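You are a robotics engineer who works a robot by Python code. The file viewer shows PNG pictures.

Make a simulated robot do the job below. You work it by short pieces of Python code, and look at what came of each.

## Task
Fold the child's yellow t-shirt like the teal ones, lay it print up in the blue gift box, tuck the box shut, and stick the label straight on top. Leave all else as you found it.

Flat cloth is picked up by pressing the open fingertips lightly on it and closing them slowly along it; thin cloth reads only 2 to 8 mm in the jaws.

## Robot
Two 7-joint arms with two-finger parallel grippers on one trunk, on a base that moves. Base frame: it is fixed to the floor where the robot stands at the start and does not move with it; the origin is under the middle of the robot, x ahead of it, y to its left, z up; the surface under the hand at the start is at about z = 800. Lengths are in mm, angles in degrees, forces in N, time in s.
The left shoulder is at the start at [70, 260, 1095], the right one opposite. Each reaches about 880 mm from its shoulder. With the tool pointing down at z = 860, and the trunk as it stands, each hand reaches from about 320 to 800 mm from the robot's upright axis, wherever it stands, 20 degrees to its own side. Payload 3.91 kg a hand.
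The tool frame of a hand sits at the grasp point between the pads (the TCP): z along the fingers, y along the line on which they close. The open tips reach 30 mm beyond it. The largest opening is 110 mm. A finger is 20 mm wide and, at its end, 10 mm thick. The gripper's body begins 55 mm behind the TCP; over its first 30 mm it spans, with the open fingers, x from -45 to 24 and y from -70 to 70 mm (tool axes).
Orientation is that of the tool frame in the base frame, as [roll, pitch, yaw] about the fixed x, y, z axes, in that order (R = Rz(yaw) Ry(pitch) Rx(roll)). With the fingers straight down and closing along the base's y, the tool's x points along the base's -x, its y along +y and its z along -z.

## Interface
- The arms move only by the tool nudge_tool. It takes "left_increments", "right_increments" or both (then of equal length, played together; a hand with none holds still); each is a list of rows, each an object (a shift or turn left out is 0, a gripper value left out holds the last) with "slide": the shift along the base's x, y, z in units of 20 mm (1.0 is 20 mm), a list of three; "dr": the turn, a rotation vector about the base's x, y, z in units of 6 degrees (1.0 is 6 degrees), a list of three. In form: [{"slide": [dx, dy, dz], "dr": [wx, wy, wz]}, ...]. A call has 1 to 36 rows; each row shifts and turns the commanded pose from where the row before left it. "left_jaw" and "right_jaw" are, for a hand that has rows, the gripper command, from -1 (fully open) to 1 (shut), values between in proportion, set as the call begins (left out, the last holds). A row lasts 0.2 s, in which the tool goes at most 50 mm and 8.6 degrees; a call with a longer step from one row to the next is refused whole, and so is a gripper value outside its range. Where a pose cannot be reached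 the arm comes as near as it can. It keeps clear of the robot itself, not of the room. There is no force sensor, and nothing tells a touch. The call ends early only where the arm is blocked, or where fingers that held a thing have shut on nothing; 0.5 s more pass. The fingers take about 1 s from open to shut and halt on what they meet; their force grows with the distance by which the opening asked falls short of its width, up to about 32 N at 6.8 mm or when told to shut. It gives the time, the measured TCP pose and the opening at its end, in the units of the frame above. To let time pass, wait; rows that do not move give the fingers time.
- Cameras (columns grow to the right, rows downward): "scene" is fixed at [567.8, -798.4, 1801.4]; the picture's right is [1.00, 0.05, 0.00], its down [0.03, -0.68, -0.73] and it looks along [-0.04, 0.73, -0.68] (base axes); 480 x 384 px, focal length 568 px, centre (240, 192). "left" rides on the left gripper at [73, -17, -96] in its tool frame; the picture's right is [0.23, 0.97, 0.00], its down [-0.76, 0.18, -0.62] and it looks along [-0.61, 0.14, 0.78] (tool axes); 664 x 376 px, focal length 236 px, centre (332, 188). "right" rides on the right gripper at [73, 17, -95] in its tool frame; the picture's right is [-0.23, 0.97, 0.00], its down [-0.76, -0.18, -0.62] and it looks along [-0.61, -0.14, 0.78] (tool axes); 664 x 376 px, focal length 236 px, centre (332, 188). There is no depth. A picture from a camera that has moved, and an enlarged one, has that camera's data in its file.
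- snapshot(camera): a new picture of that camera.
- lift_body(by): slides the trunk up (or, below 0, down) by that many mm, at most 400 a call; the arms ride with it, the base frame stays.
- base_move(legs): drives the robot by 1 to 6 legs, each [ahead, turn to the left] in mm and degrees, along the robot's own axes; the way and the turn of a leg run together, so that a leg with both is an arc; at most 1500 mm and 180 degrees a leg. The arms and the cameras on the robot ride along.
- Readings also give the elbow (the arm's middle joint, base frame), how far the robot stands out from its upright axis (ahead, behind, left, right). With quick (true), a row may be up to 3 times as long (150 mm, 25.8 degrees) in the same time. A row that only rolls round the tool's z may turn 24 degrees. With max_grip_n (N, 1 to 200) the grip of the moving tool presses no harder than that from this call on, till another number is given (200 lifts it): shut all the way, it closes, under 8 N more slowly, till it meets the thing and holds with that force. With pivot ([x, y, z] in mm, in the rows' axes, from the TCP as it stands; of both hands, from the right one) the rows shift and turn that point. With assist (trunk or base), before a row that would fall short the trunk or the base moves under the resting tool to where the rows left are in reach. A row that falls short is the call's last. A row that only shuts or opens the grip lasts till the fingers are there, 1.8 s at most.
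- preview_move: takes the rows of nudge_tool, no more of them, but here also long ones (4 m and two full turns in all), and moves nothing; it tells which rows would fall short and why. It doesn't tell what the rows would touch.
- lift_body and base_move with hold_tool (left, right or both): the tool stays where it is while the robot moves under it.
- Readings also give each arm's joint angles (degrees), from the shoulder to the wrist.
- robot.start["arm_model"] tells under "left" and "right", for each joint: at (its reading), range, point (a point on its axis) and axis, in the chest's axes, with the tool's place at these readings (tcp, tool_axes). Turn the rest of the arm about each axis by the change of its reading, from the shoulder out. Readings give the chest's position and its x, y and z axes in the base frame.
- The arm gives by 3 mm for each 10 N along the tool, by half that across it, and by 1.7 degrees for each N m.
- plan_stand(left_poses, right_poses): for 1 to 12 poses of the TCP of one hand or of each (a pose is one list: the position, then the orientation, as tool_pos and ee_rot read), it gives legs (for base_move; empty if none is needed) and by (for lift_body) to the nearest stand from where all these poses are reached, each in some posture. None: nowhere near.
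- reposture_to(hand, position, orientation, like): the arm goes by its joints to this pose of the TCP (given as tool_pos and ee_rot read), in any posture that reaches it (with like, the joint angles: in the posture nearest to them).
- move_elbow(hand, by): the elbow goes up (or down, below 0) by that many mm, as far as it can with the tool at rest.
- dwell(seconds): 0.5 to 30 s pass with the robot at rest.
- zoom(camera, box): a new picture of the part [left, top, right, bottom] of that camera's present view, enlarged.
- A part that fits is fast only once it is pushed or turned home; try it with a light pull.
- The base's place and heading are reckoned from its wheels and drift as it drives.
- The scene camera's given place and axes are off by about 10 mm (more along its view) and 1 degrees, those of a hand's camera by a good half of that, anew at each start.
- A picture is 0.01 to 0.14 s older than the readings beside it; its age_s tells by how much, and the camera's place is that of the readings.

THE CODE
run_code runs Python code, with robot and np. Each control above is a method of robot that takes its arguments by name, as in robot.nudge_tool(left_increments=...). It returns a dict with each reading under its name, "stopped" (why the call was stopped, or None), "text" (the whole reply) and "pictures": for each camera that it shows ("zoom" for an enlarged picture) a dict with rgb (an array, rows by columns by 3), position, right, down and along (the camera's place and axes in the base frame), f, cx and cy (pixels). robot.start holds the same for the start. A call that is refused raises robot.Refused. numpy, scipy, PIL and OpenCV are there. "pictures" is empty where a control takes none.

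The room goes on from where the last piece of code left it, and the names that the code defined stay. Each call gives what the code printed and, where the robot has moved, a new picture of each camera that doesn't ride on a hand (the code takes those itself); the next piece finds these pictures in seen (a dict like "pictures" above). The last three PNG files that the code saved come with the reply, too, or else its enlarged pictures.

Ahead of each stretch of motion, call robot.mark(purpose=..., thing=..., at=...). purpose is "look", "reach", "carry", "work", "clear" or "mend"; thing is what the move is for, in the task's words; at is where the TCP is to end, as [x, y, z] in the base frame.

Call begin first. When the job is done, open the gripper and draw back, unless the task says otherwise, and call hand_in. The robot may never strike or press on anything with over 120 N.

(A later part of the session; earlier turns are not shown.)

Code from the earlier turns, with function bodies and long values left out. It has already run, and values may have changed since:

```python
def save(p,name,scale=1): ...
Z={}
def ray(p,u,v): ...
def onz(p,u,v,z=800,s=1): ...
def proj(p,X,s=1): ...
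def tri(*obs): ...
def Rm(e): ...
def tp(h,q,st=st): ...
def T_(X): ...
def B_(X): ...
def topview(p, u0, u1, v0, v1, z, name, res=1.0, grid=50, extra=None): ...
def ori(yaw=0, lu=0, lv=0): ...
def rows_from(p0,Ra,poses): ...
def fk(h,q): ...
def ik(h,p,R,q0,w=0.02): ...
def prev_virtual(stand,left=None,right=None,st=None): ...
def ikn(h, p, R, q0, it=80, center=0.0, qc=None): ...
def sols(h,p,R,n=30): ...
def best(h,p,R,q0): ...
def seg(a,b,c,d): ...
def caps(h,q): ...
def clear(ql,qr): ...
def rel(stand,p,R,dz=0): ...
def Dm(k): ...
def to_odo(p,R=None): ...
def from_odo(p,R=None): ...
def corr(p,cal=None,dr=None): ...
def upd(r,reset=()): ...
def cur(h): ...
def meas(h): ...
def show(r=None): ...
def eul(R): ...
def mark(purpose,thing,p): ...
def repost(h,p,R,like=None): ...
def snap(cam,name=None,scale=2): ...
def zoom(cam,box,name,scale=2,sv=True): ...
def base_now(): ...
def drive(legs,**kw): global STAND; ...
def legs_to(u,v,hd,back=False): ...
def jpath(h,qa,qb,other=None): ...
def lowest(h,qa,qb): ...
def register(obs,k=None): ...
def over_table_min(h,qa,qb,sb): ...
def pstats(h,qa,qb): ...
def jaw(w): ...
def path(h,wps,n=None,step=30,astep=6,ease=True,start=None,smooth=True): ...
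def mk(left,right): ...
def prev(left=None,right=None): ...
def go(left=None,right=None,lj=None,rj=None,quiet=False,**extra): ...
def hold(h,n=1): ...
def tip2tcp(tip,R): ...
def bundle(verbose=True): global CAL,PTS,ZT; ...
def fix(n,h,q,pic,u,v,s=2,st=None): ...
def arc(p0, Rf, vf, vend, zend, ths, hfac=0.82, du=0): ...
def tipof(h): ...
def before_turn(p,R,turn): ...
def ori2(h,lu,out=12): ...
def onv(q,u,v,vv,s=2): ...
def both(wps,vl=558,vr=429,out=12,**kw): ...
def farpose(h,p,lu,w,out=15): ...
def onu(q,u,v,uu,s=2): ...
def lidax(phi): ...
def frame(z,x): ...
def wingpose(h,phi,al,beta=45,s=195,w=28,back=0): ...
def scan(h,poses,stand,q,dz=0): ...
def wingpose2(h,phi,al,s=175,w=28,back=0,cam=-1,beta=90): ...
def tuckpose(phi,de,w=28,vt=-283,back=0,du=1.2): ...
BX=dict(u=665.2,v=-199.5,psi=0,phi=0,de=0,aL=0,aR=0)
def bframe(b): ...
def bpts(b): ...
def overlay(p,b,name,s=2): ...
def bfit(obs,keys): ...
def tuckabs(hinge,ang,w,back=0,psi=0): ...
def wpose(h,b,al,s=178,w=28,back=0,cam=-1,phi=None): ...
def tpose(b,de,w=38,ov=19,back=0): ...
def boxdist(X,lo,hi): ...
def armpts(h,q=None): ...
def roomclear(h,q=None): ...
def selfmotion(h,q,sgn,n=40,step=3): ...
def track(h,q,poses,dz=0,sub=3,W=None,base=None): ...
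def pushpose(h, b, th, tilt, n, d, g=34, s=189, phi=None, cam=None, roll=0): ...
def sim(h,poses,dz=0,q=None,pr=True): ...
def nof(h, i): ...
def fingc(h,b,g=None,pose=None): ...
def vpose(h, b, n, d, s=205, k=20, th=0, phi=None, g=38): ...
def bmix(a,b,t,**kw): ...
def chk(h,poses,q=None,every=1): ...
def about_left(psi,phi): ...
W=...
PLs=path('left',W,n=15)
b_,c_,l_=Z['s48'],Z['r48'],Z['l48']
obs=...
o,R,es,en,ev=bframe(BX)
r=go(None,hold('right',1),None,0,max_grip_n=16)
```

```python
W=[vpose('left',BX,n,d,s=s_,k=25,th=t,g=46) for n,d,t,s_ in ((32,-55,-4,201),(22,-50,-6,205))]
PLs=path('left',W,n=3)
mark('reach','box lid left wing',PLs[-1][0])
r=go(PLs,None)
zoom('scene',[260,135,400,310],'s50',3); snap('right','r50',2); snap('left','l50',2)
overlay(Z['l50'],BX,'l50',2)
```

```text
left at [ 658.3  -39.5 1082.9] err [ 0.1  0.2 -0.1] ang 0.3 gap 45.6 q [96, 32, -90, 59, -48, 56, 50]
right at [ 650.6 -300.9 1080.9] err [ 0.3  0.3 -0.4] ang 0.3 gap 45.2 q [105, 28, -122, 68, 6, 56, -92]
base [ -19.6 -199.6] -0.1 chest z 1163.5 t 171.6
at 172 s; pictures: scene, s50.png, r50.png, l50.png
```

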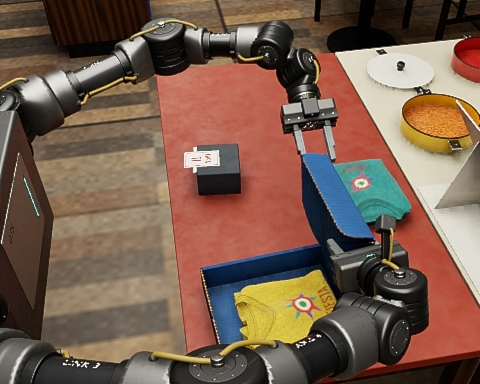

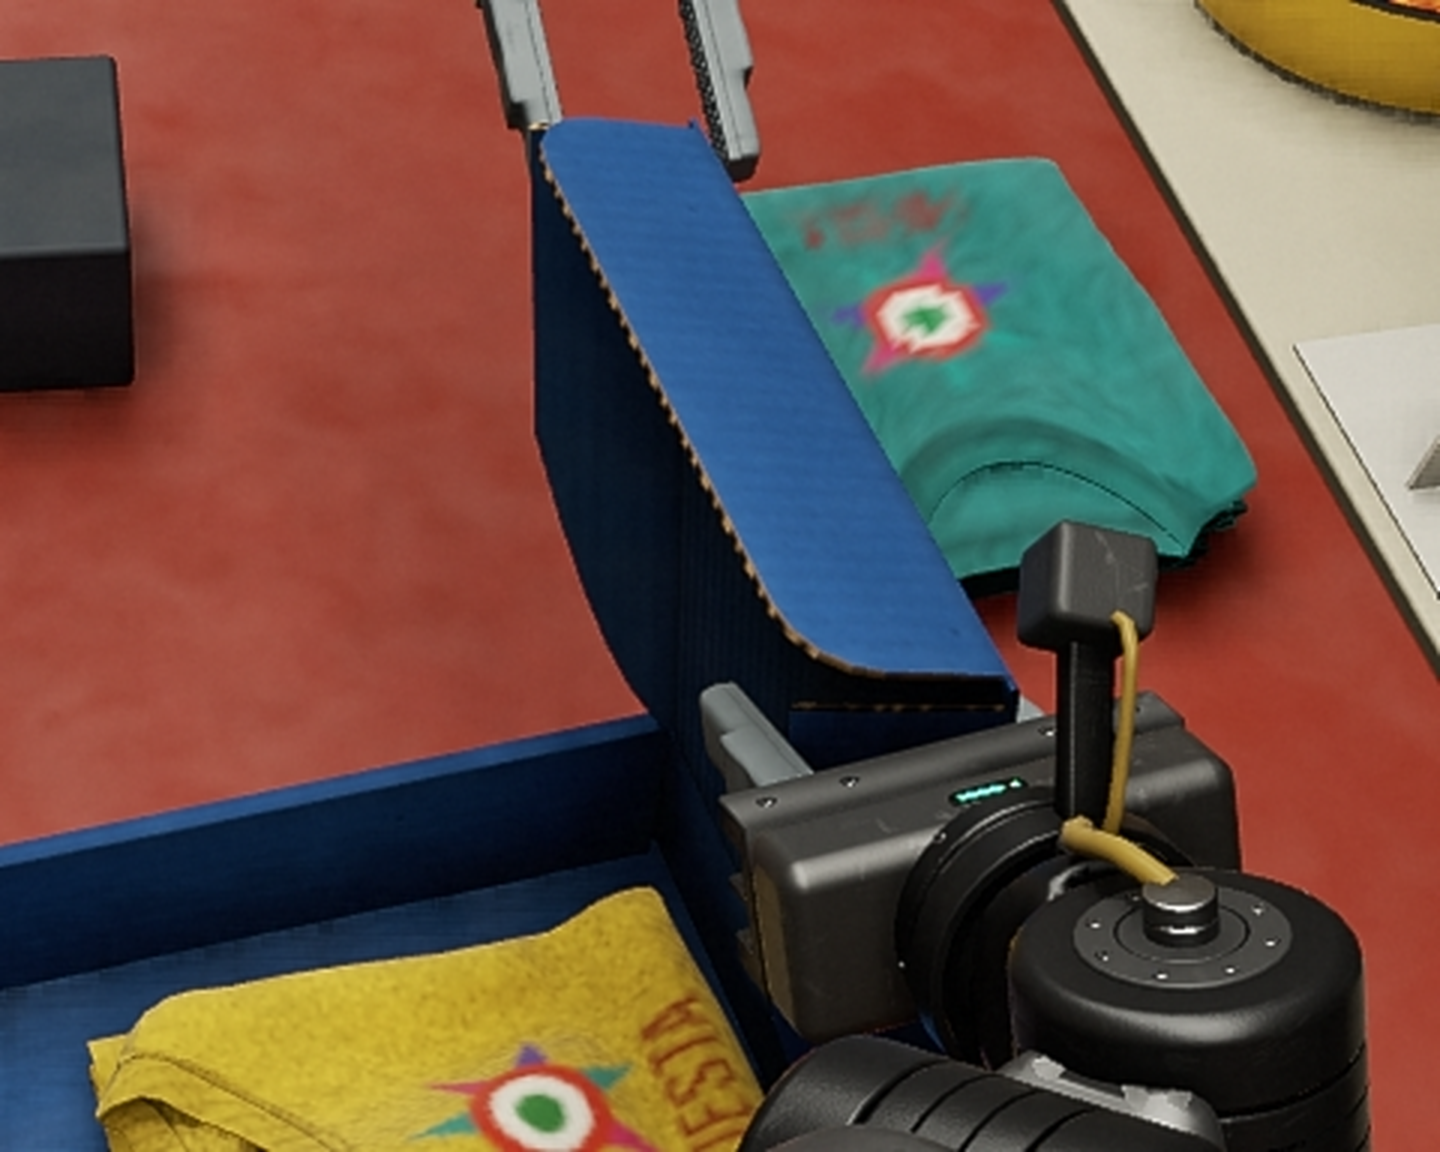

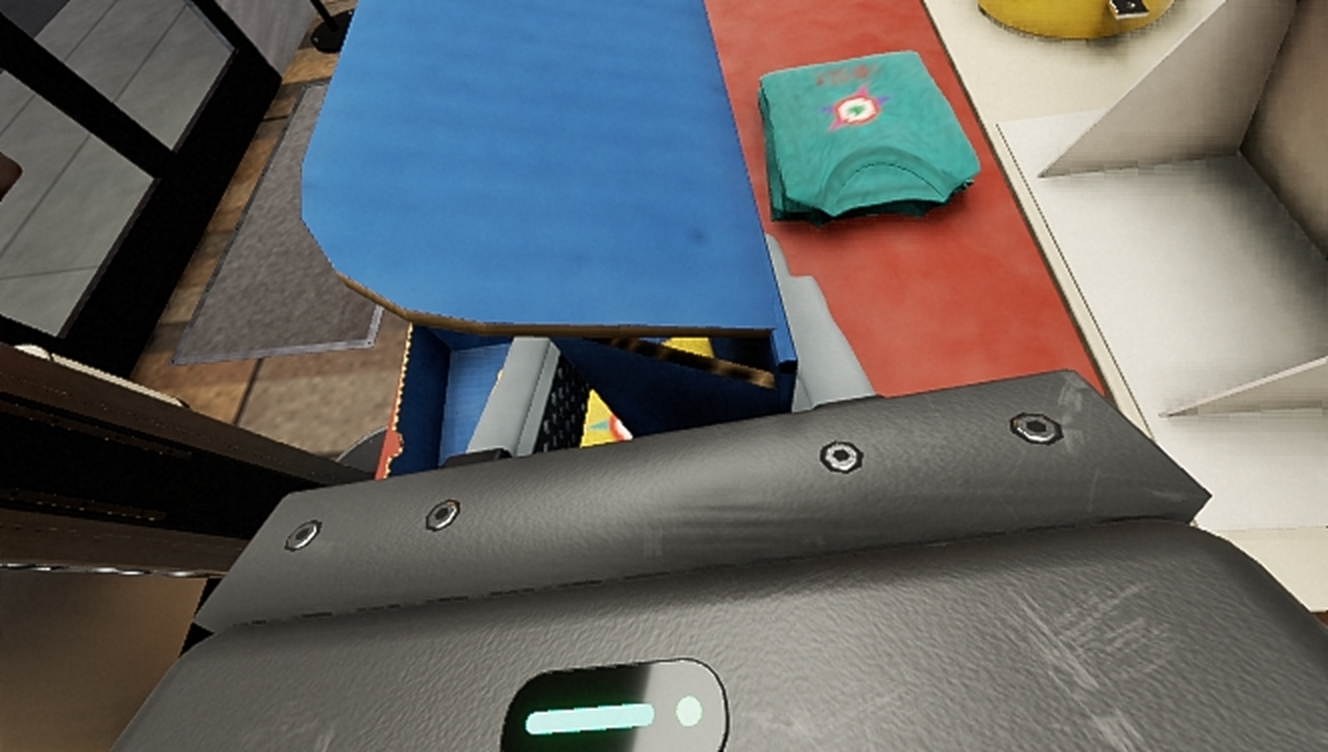

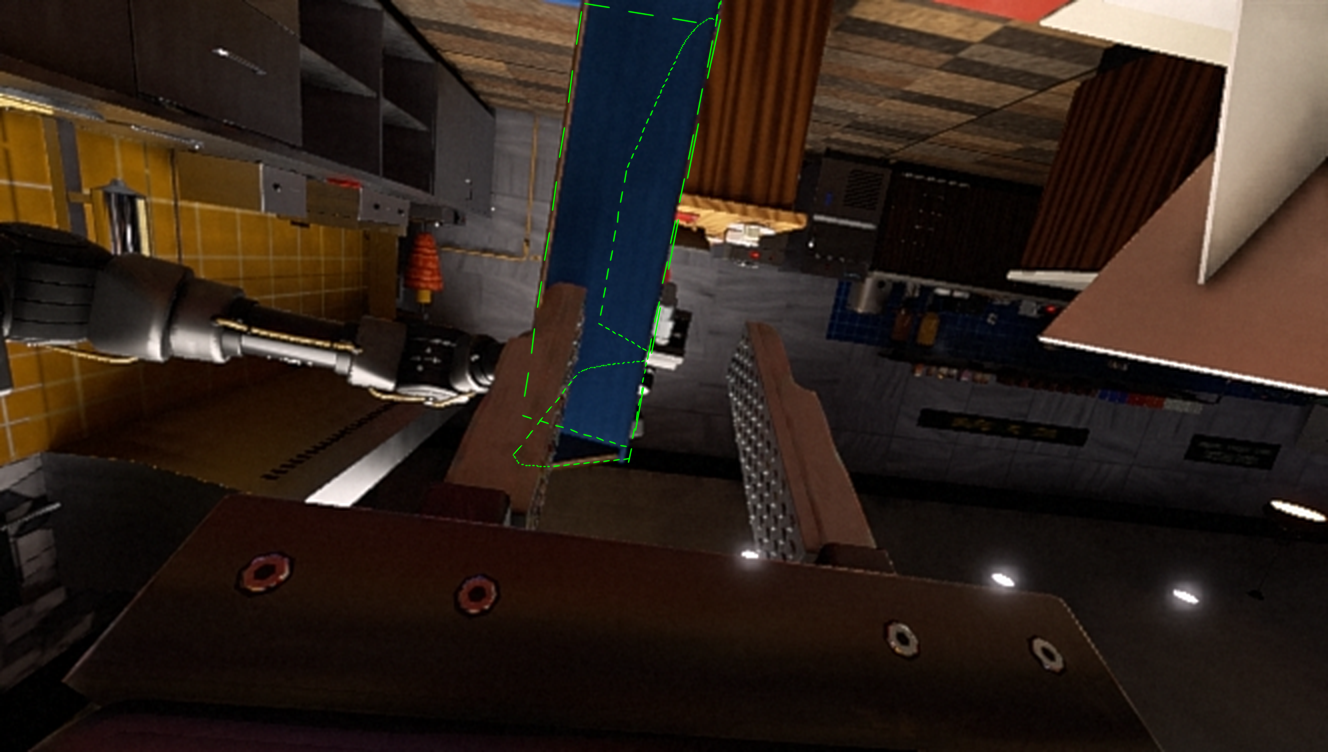

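```python
W=[vpose('left',BX,n,d,s=205,k=25,th=t,g=46) for n,d,t in ((23,-38,-7),(31,-26,-8),(35,-13,-9),(37,0,-10),(41,14,-10))]
PLs=path('left',W,n=7)
if prev(PLs,None):
    mark('work','box lid left wing',PLs[-1][0])
    r=go(PLs,None)
    zoom('scene',[260,135,400,310],'s51',3); snap('right','r51',2); snap('left','l51',2)
```

```text
preview: every row is in reach
left at [ 644.7 -101.3 1082.3] err [-0.9  5.4  0.3] ang 0.5 gap 46.0 q [95, 27, -89, 61, -48, 54, 50]
right at [ 652.6 -307.9 1082.9] err [ 2.3 -6.8  1.6] ang 1.2 gap 41.4 q [104, 28, -122, 68, 6, 56, -92]
base [ -19.6 -199.6] -0.1 chest z 1163.5 t 173.7
at 174 s; pictures: scene, s51.png, r51.png, l51.png
```

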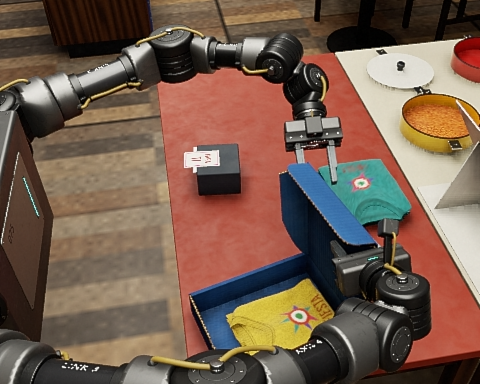

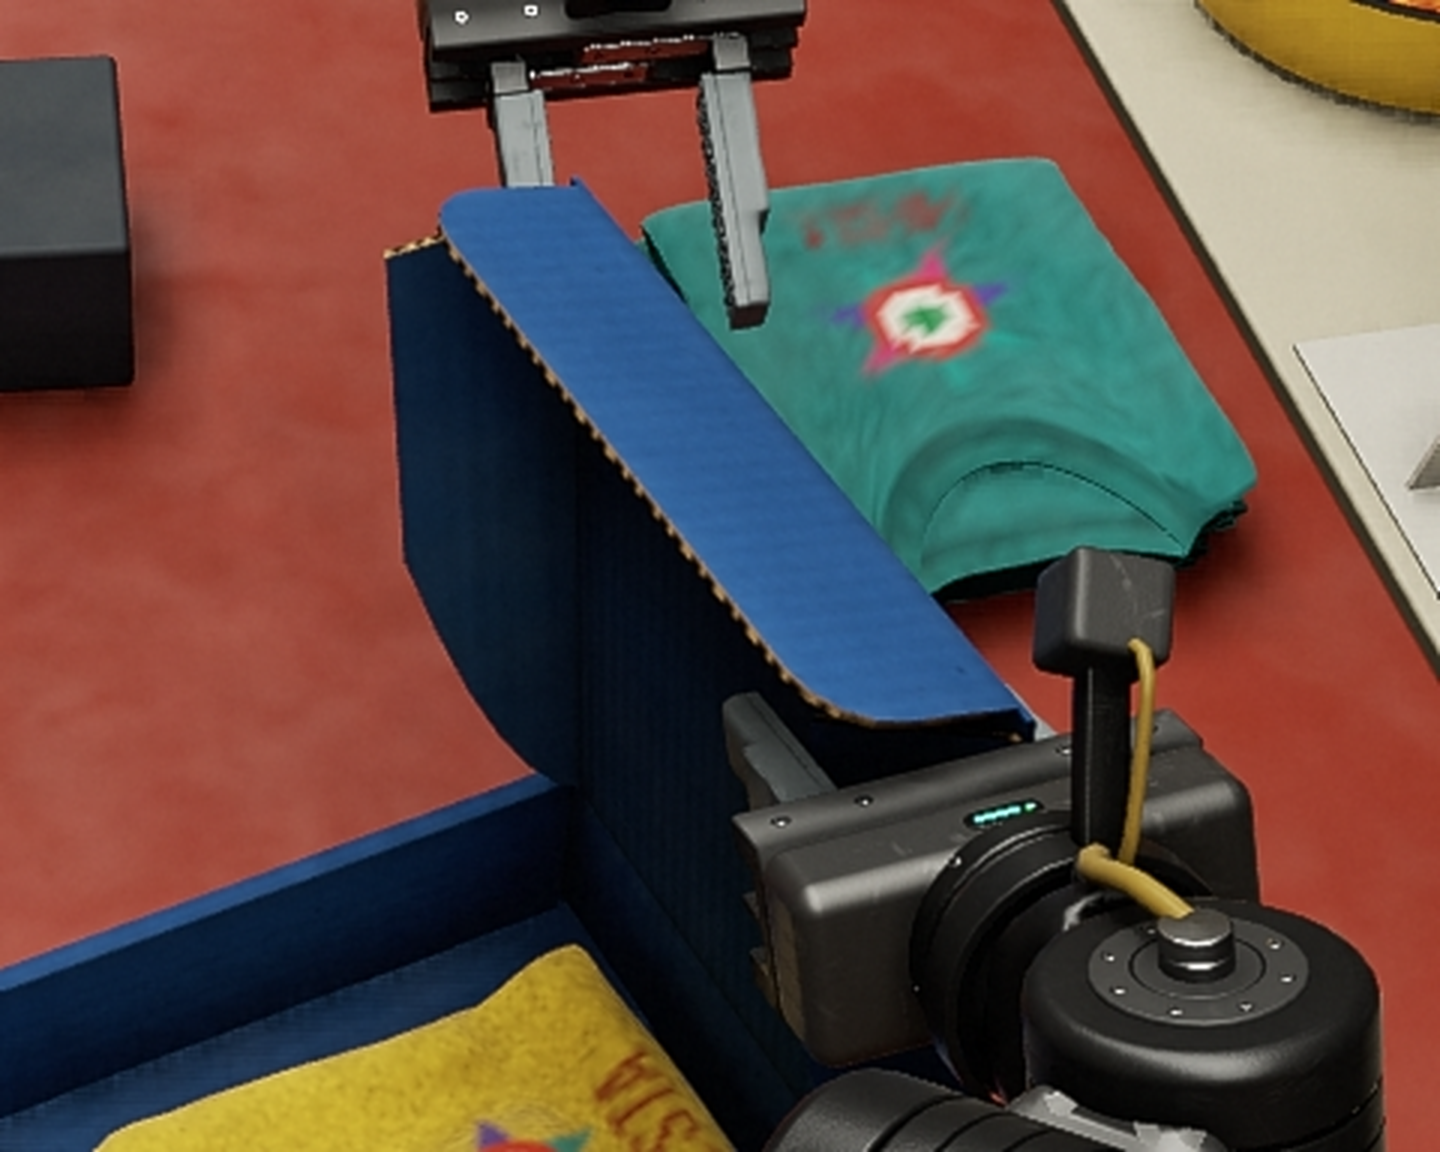

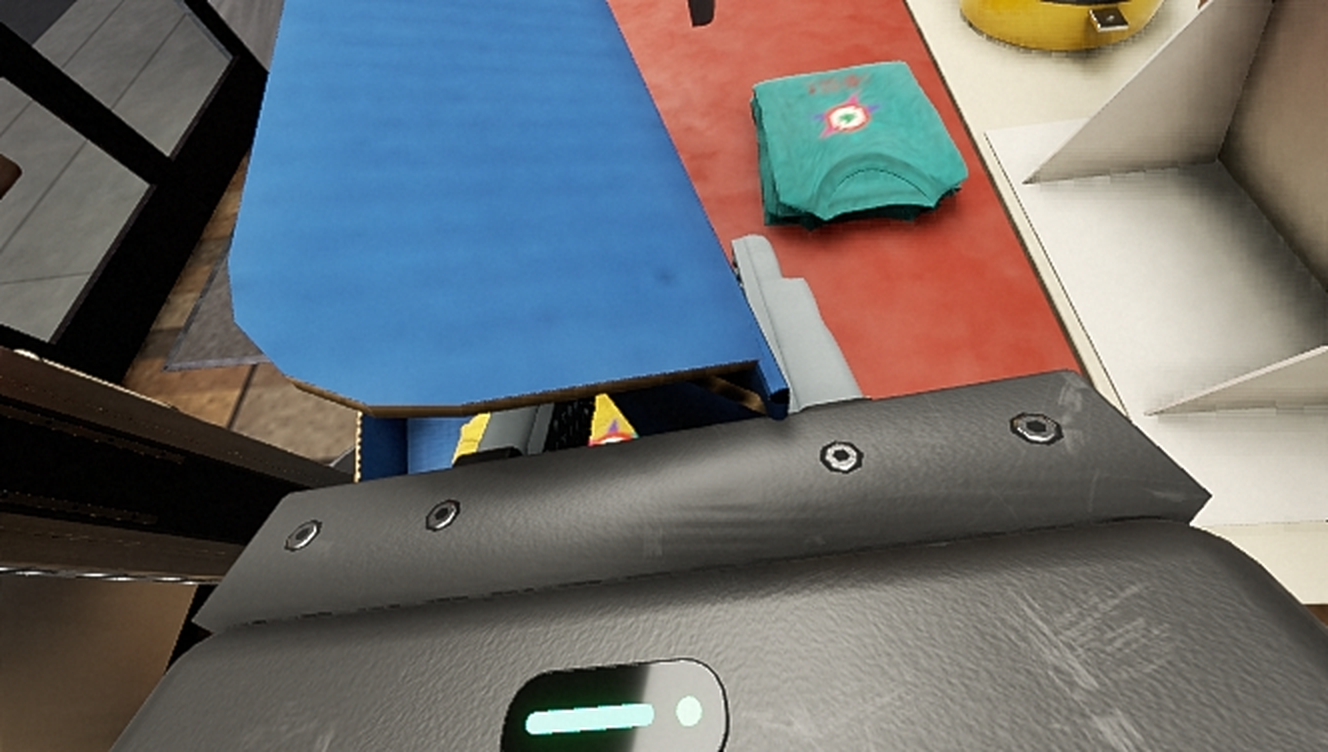

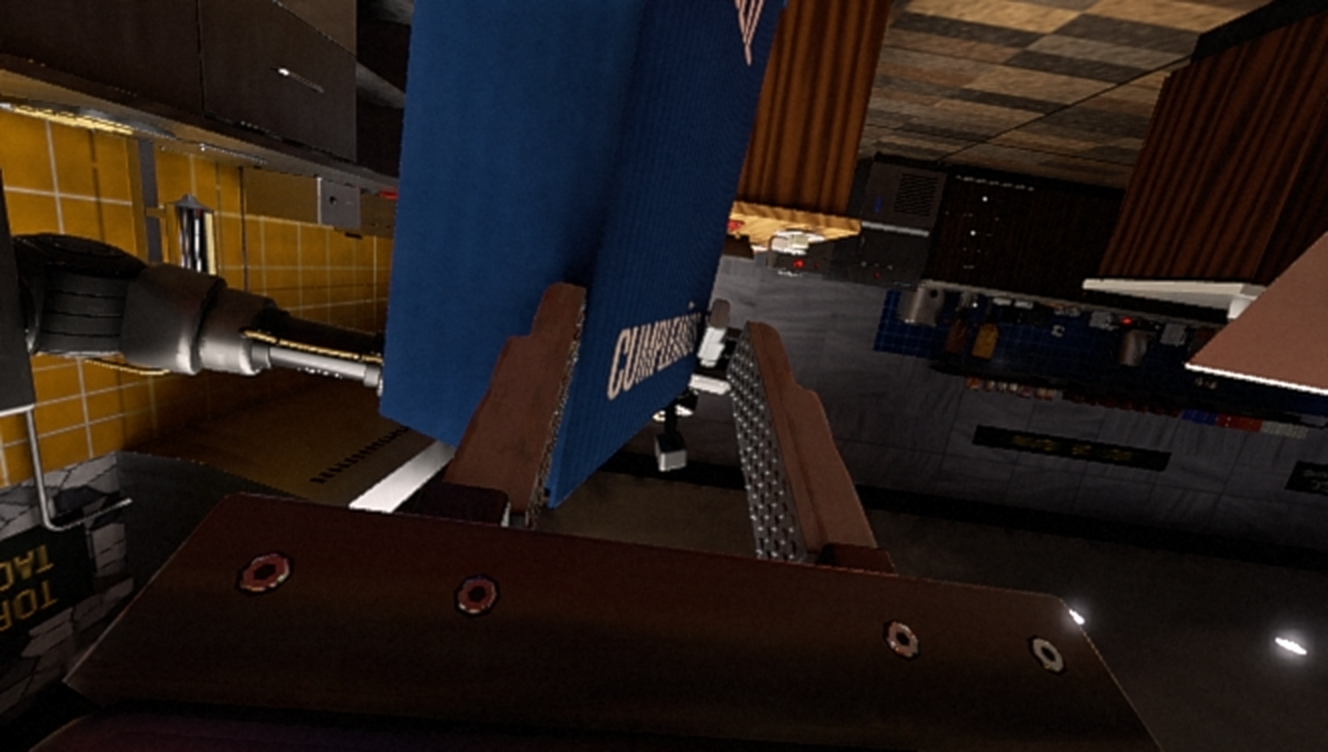

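```python
b_,c_,l_=Z['s51'],Z['r51'],Z['l51']
obs=[('lidL',b_,576,177,3),('lidR',b_,1034,722,3),('w7L',b_,386,253,3),('w6L',b_,405,560,3),(('ftL','btL'),b_,530,773,3),(('ftL','btL'),b_,0,970,3),
(('ftL','ftR'),c_,360,450,2),('lidR',c_,778,402,2),(('lidL','lidR'),c_,615,15,2),
(('w6L','w7L'),l_,400,140,2),('w7L',l_,381,412,2),('lidL',l_,550,503,2),(('hL','lidL'),l_,640,20,2)]
BX['psi']=15
bfit(obs,['u','v','psi','phi','aL'])
fingc('left',BX);fingc('right',BX)
print({k:np.round(v) for k,v in bpts(BX).items() if k[:2] in('fb','bb')})
overlay(Z['l51'],BX,'ov3',2);p=snap('scene');overlay(p,BX,'ov1',3)
```

```text
{'u': 664.9, 'v': -235.6, 'psi': 15.0, 'phi': 4.5, 'de': 71.8, 'aL': 67.9, 'aR': 127.7} res [-0.   0.6  0.3 -0.  -1.3  4.  -2.1 -5.8 -1.5 -1.4  1.3  2.   1.3  1.6 -1.2  1.  -2.8  1.4  1.2 -0.8]
left y 1 x 1 t 0 s 193.2 n -44.9 d 7.0 z 1062
left y 1 x 1 t 10 s 193.1 n -54.2 d 10.6 z 1062
left y 1 x -1 t 0 s 211.5 n -42.2 d 14.7 z 1080
left y 1 x -1 t 10 s 211.4 n -51.5 d 18.3 z 1080
left y -1 x 1 t 0 s 193.9 n -2.1 d -9.8 z 1059
left y -1 x 1 t 10 s 194.0 n 7.2 d -13.5 z 1058
left y -1 x -1 t 0 s 212.2 n 0.6 d -2.2 z 1077
left y -1 x -1 t 10 s 212.3 n 9.9 d -5.8 z 1076
right y 1 x 1 t 0 s 215.4 n -13.0 d 72.2 z 1081
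right y 1 x 1 t 10 s 215.4 n -22.8 d 70.3 z 1082
right y 1 x -1 t 0 s 197.3 n -11.3 d 63.9 z 1063
right y 1 x -1 t 10 s 197.3 n -21.1 d 62.0 z 1064
right y -1 x 1 t 0 s 215.6 n 27.6 d 80.2 z 1078
right y -1 x 1 t 10 s 215.6 n 37.4 d 82.2 z 1078
right y -1 x -1 t 0 s 197.5 n 29.3 d 72.0 z 1060
right y -1 x -1 t 10 s 197.5 n 39.1 d 73.9 z 1059
{'fbL': array([ 369., -188.,  800.]), 'bbL': array([ 634., -116.,  800.]), 'fbR': array([ 433., -425.,  800.]), 'bbR': array([ 698., -354.,  800.])}
at 174 s; pictures: ov3.png, ov1.png
```

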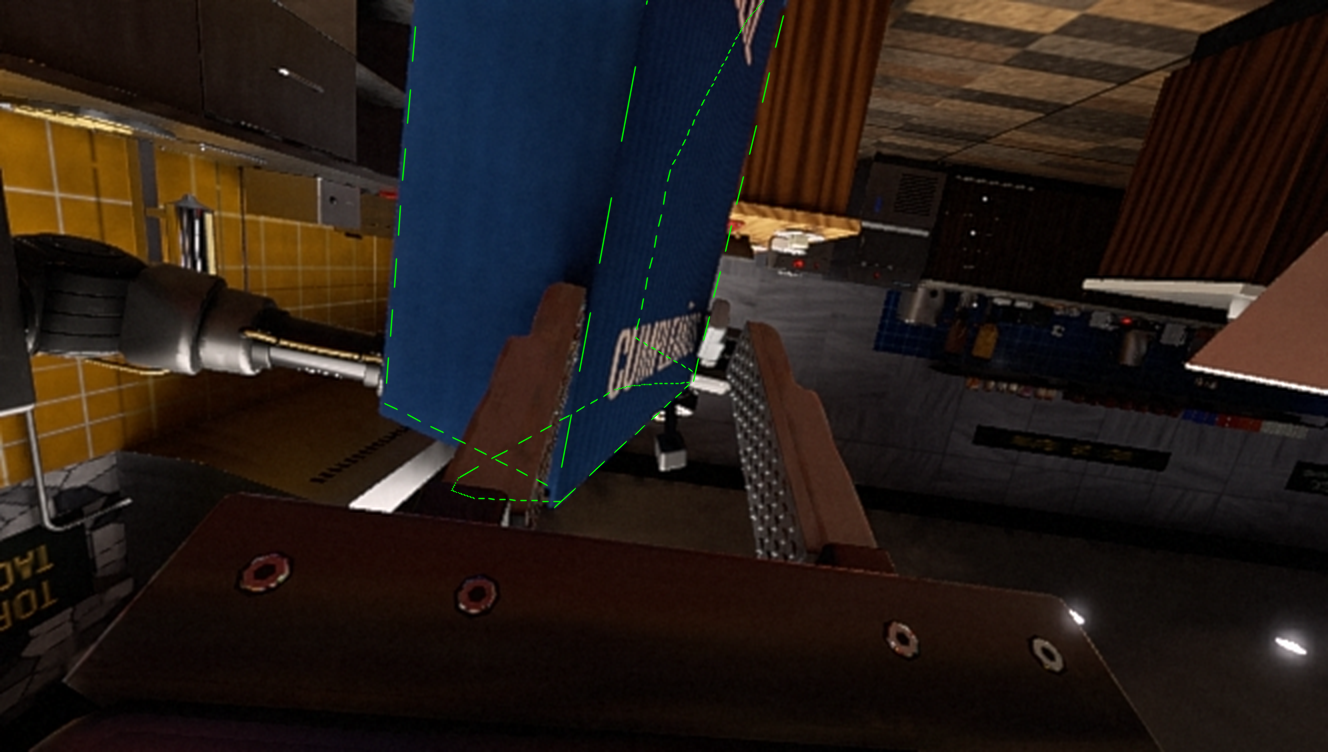

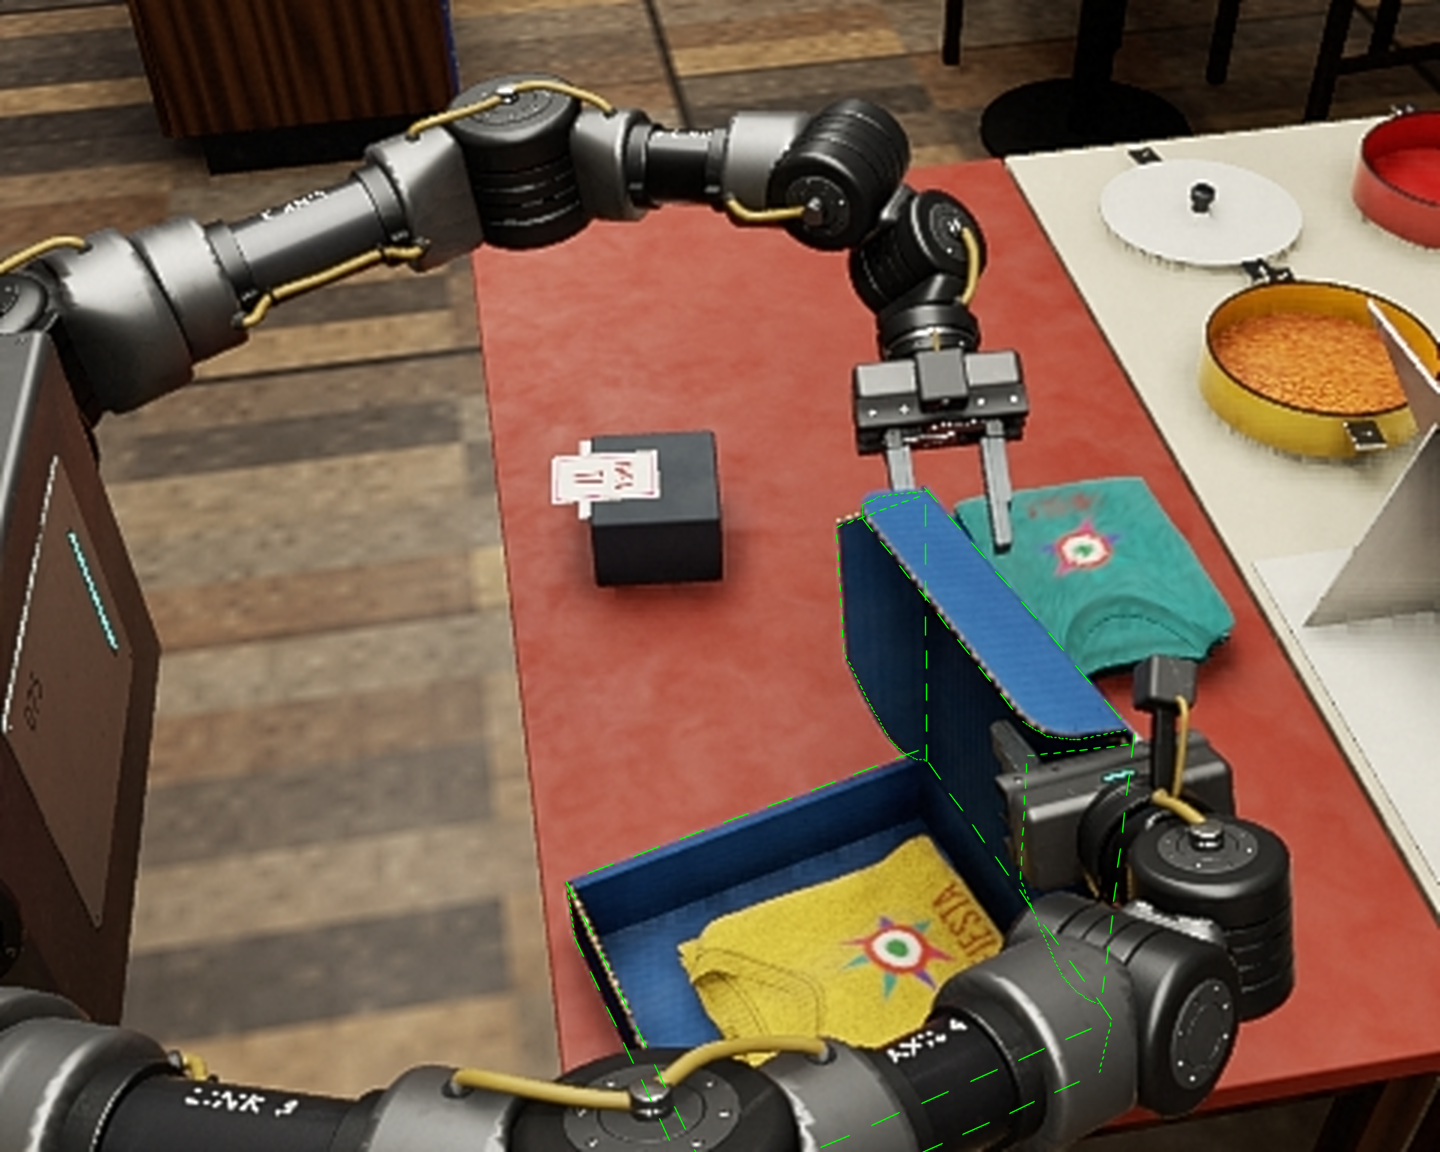

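```python
BT=dict(BX,u=665.2,v=-199.5,psi=0,phi=5)
EL=vpose('left',BT,22,-58,s=205,k=25,th=-6,g=46)
ER=vpose('right',BT,5.5,70,s=205,k=25,th=0,g=7)
PLs=path('left',[EL],n=5,ease=False);PLs+= [PLs[-1]]*4
PR=hold('right',3)+path('right',[ER],n=6)
print(np.round(EL[0]),np.round(ER[0]),np.round(cur('right')[0]))
if prev(PLs,PR):
    mark('mend','blue gift box',ER[0])
    r=go(PLs,PR,None,0,max_grip_n=30)
    zoom('scene',[260,135,400,310],'s52',3); snap('right','r52',2); snap('left','l52',2)
```

```text
[ 650.   -5. 1083.] [ 644. -269. 1082.] [ 650. -301. 1081.]
preview: every row is in reach
left at [ 650.6   -4.2 1082.4] err [ 0.6  0.6 -0.3] ang 0.2 gap 45.6 q [99, 33, -98, 55, -50, 66, 42]
right at [ 644.1 -268.9 1082.8] err [-0.1 -0.2  0.6] ang 0.3 gap 9.5 q [106, 27, -122, 74, 4, 45, -91]
base [ -19.6 -199.6] -0.1 chest z 1163.5 t 176.3
at 176 s; pictures: scene, s52.png, r52.png, l52.png
```

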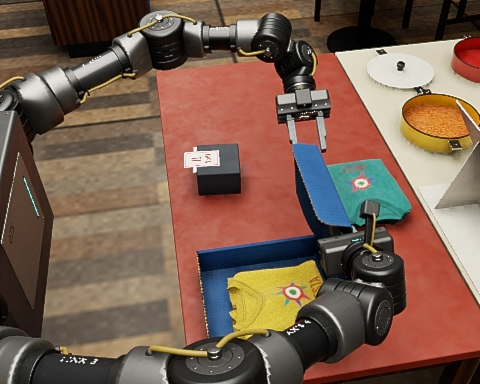

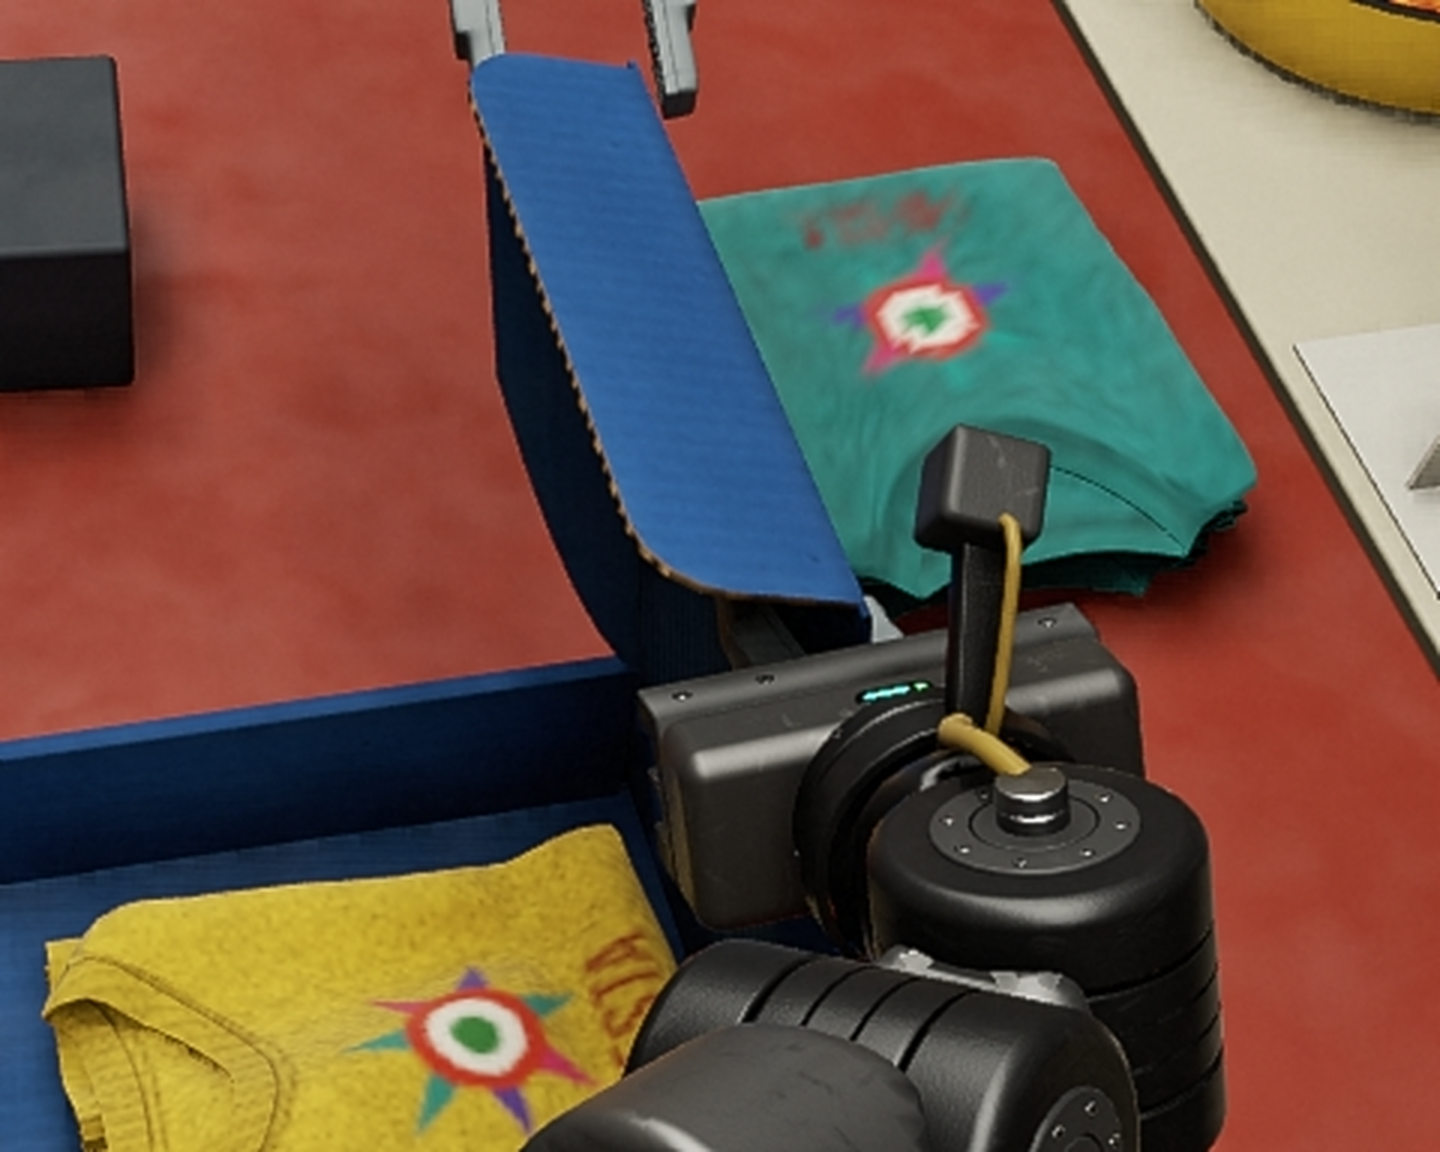

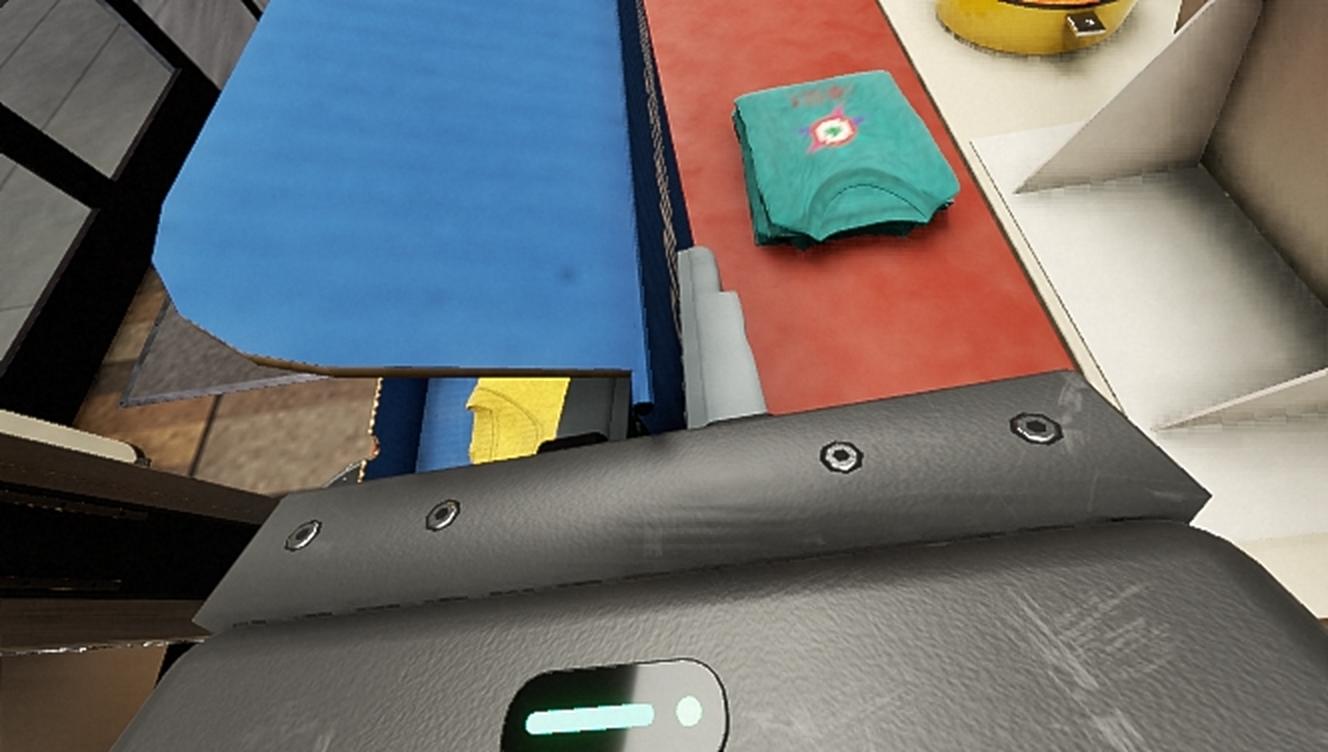

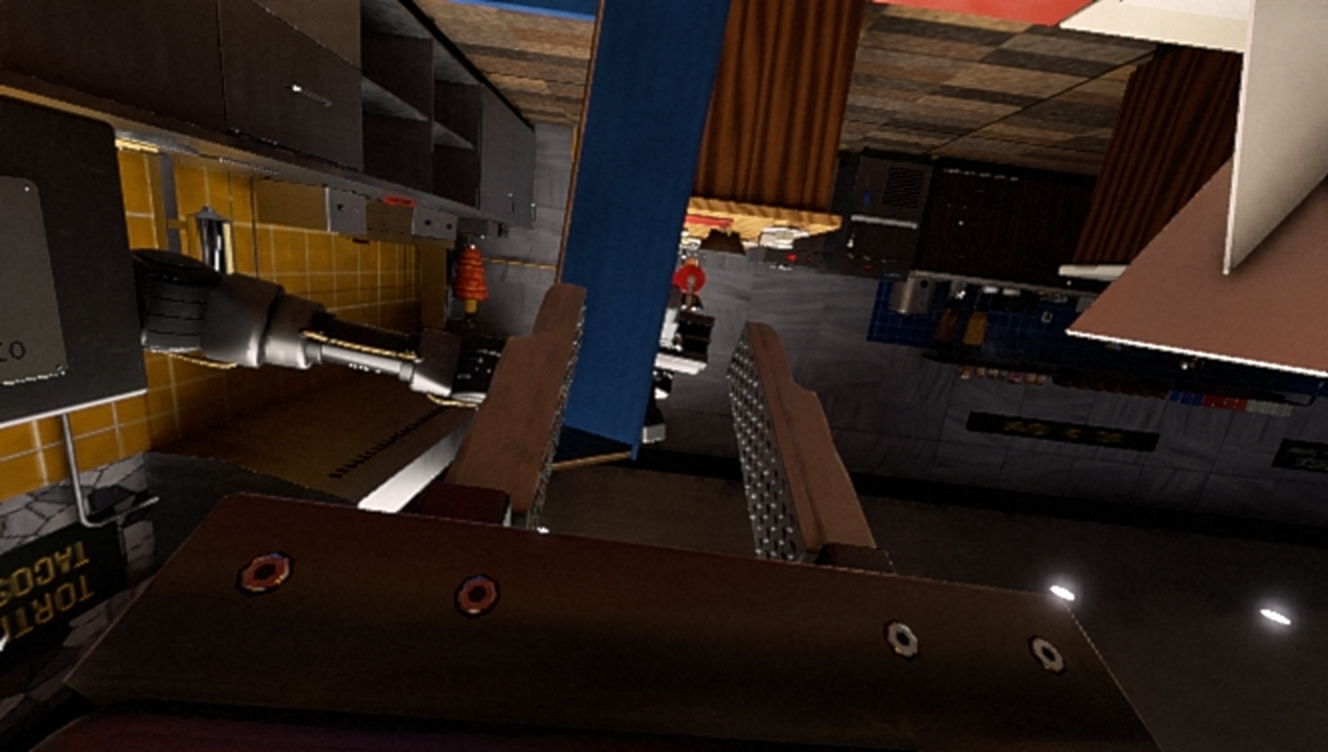

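```python
b_,c_,l_=Z['s52'],Z['r52'],Z['l52']
a=zoom('scene',[180,225,300,345],'s53',3)
obs=[('lidL',b_,633,63,3),('lidR',b_,868,614,3),('w6L',b_,497,372,3),(('w6L','w7L'),b_,487,170,3),(('ftL','btL'),b_,610,657,3),(('ftL','btL'),b_,0,745,3),
(('ftL','ftR'),c_,375,410,2),('lidR',c_,645,410,2),(('lidL','lidR'),c_,622,100,2),
(('w6L','w7L'),l_,575,170,2),('lidL',l_,635,457,2),(('hL','lidL'),l_,712,100,2)]
BX.update(u=665,v=-200,psi=0,aL=43,aR=175)
bfit(obs,['u','v','psi','phi','aL'])
fingc('left',BX);fingc('right',BX)
overlay(Z['l52'],BX,'ov3',2);overlay(a,BX,'s53',3)
```

```text
{'u': 670.2, 'v': -199.2, 'psi': -0.2, 'phi': 5.5, 'de': 71.8, 'aL': 46.5, 'aR': 175.0} res [ 0.7  1.   0.2  2.3 -1.6 -4.1 -2.2 -0.4 -2.3 -1.3  1.1  3.1 -0.5  1.1  0.7 -0.9 -1.1]
left y 1 x 1 t 0 s 195.9 n -20.5 d -57.7 z 1062
left y 1 x 1 t 10 s 195.8 n -30.4 d -56.7 z 1063
left y 1 x -1 t 0 s 214.0 n -19.8 d -49.3 z 1080
left y 1 x -1 t 10 s 213.9 n -29.7 d -48.3 z 1081
left y -1 x 1 t 0 s 196.4 n 24.9 d -62.3 z 1059
left y -1 x 1 t 10 s 196.5 n 34.9 d -63.4 z 1058
left y -1 x -1 t 0 s 214.5 n 25.6 d -53.9 z 1077
left y -1 x -1 t 10 s 214.7 n 35.5 d -55.0 z 1076
right y 1 x 1 t 0 s 215.1 n 0.6 d 73.6 z 1080
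right y 1 x 1 t 10 s 215.0 n -9.4 d 73.7 z 1080
right y 1 x -1 t 0 s 197.0 n 0.7 d 65.2 z 1062
right y 1 x -1 t 10 s 196.9 n -9.3 d 65.3 z 1062
right y -1 x 1 t 0 s 215.2 n 10.1 d 73.5 z 1079
right y -1 x 1 t 10 s 215.3 n 20.1 d 73.4 z 1078
right y -1 x -1 t 0 s 197.1 n 10.2 d 65.1 z 1061
right y -1 x -1 t 10 s 197.2 n 20.2 d 65.0 z 1060
at 176 s; pictures: ov3.png, s53.png
```

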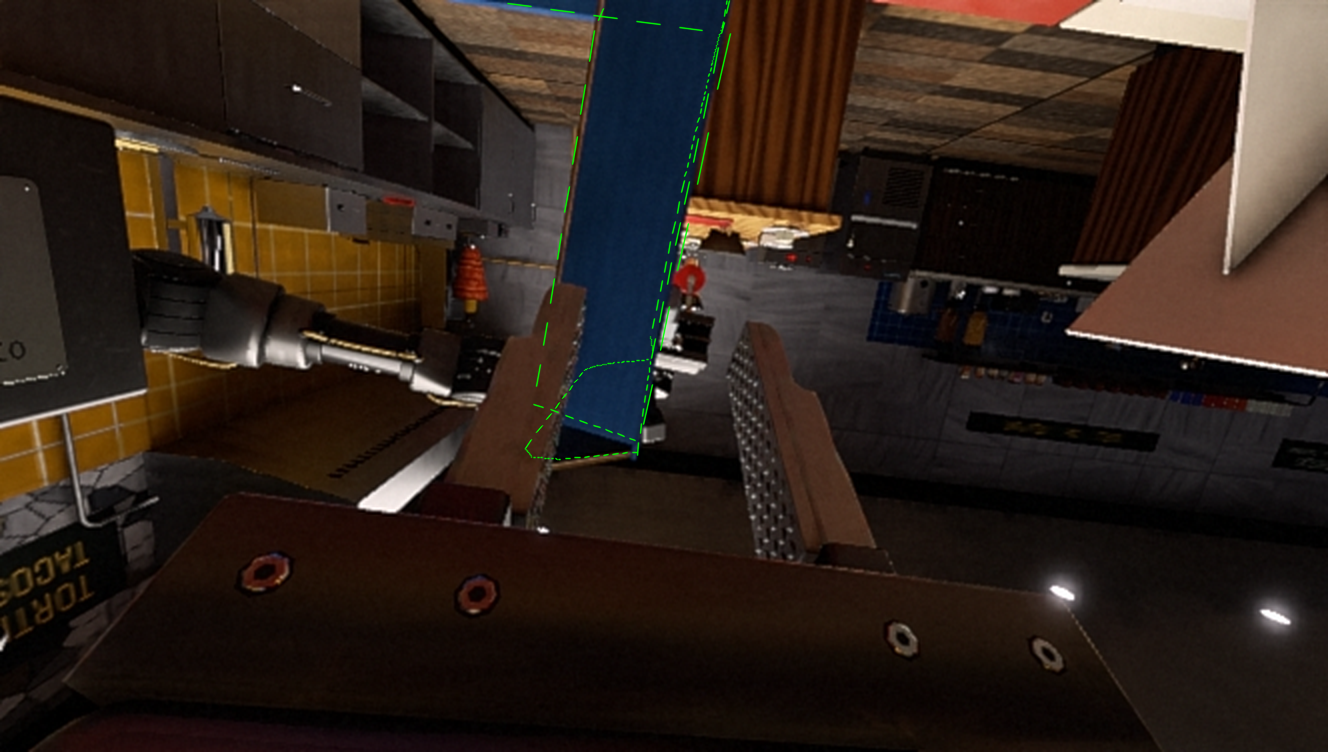

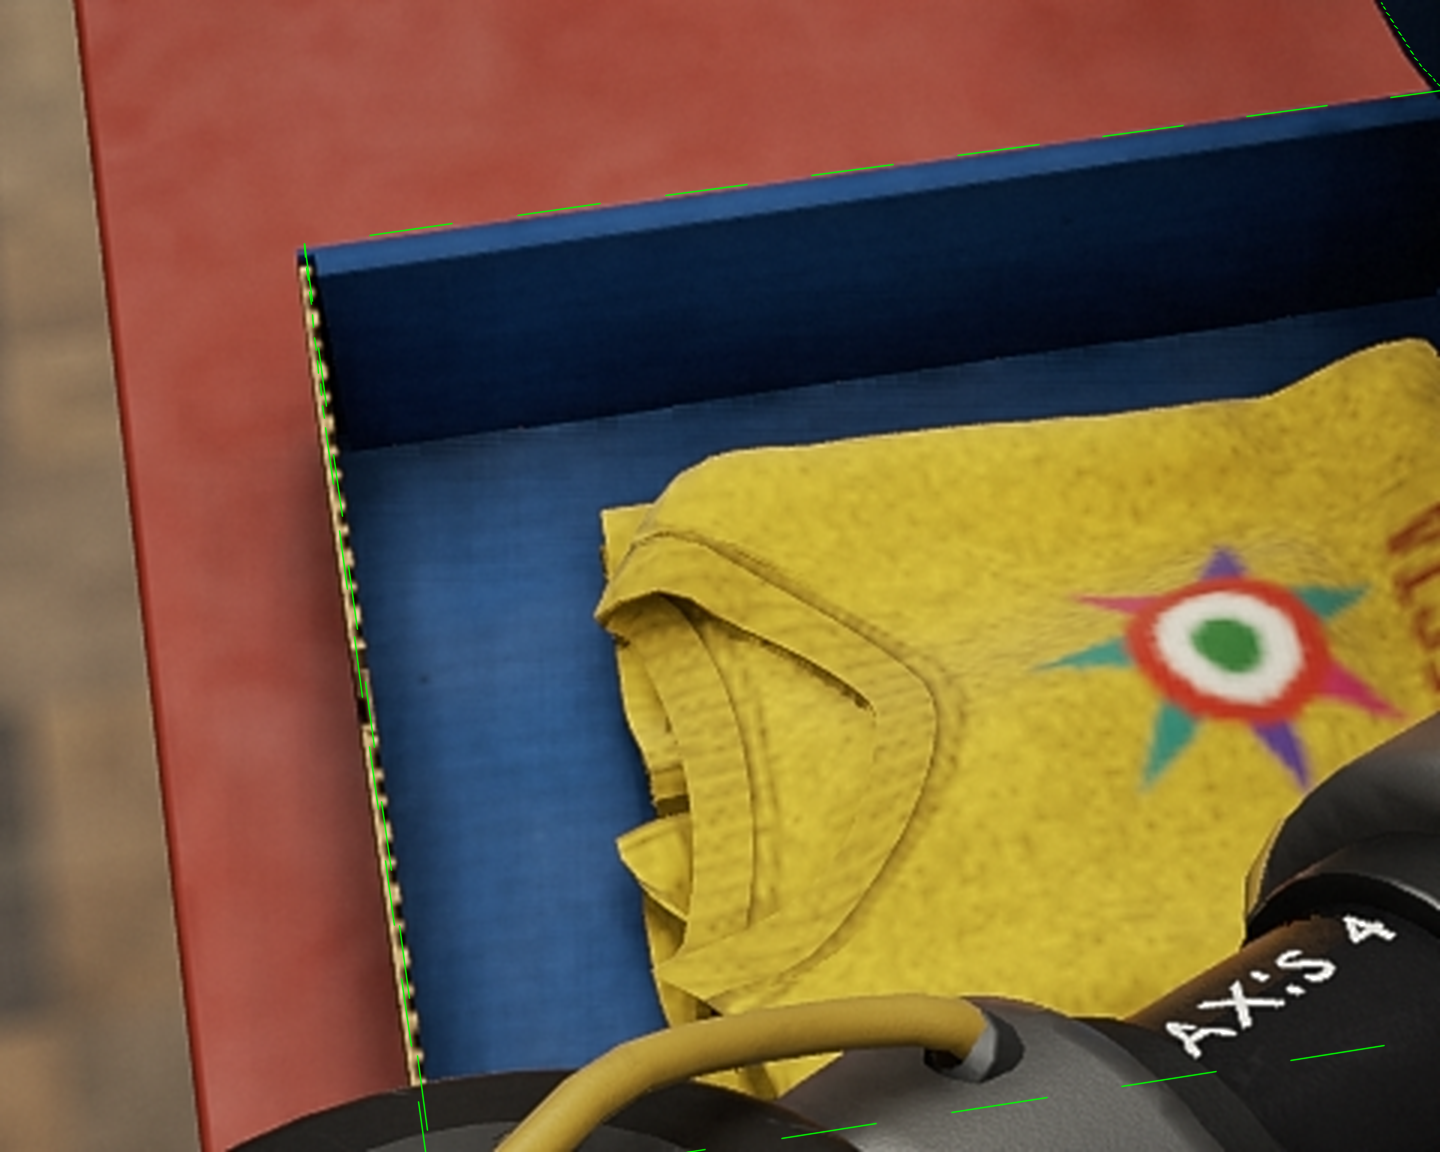

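```python
W=[vpose('left',BX,n,d,s=205,k=25,th=t,g=46) for n,d,t in ((25,-40,-7),(33,-28,-8),(38,-14,-9))]
PLs=path('left',W,n=5)
mark('work','box lid left wing',vpose('left',BX,41,14,s=205,k=25,th=-10,g=46)[0])
r=go(PLs,None)
zoom('scene',[260,135,400,310],'s54',2); snap('left','l54',2);b=dict(BX,aL=78);overlay(Z['l54'],b,'l54',2);overlay(Z['s54'],b,'s54',2)
```

```text
left at [ 638.9  -48.5 1081.1] err [-0.2  1.3 -0. ] ang 0.3 gap 45.8 q [97, 31, -94, 59, -50, 62, 43]
right at [ 644.4 -270.2 1082.4] err [ 0.2 -1.5  0.2] ang 0.2 gap 9.5 q [106, 27, -122, 74, 5, 45, -91]
base [ -19.6 -199.6] -0.1 chest z 1163.5 t 177.8
at 178 s; pictures: scene, l54.png, s54.png
```

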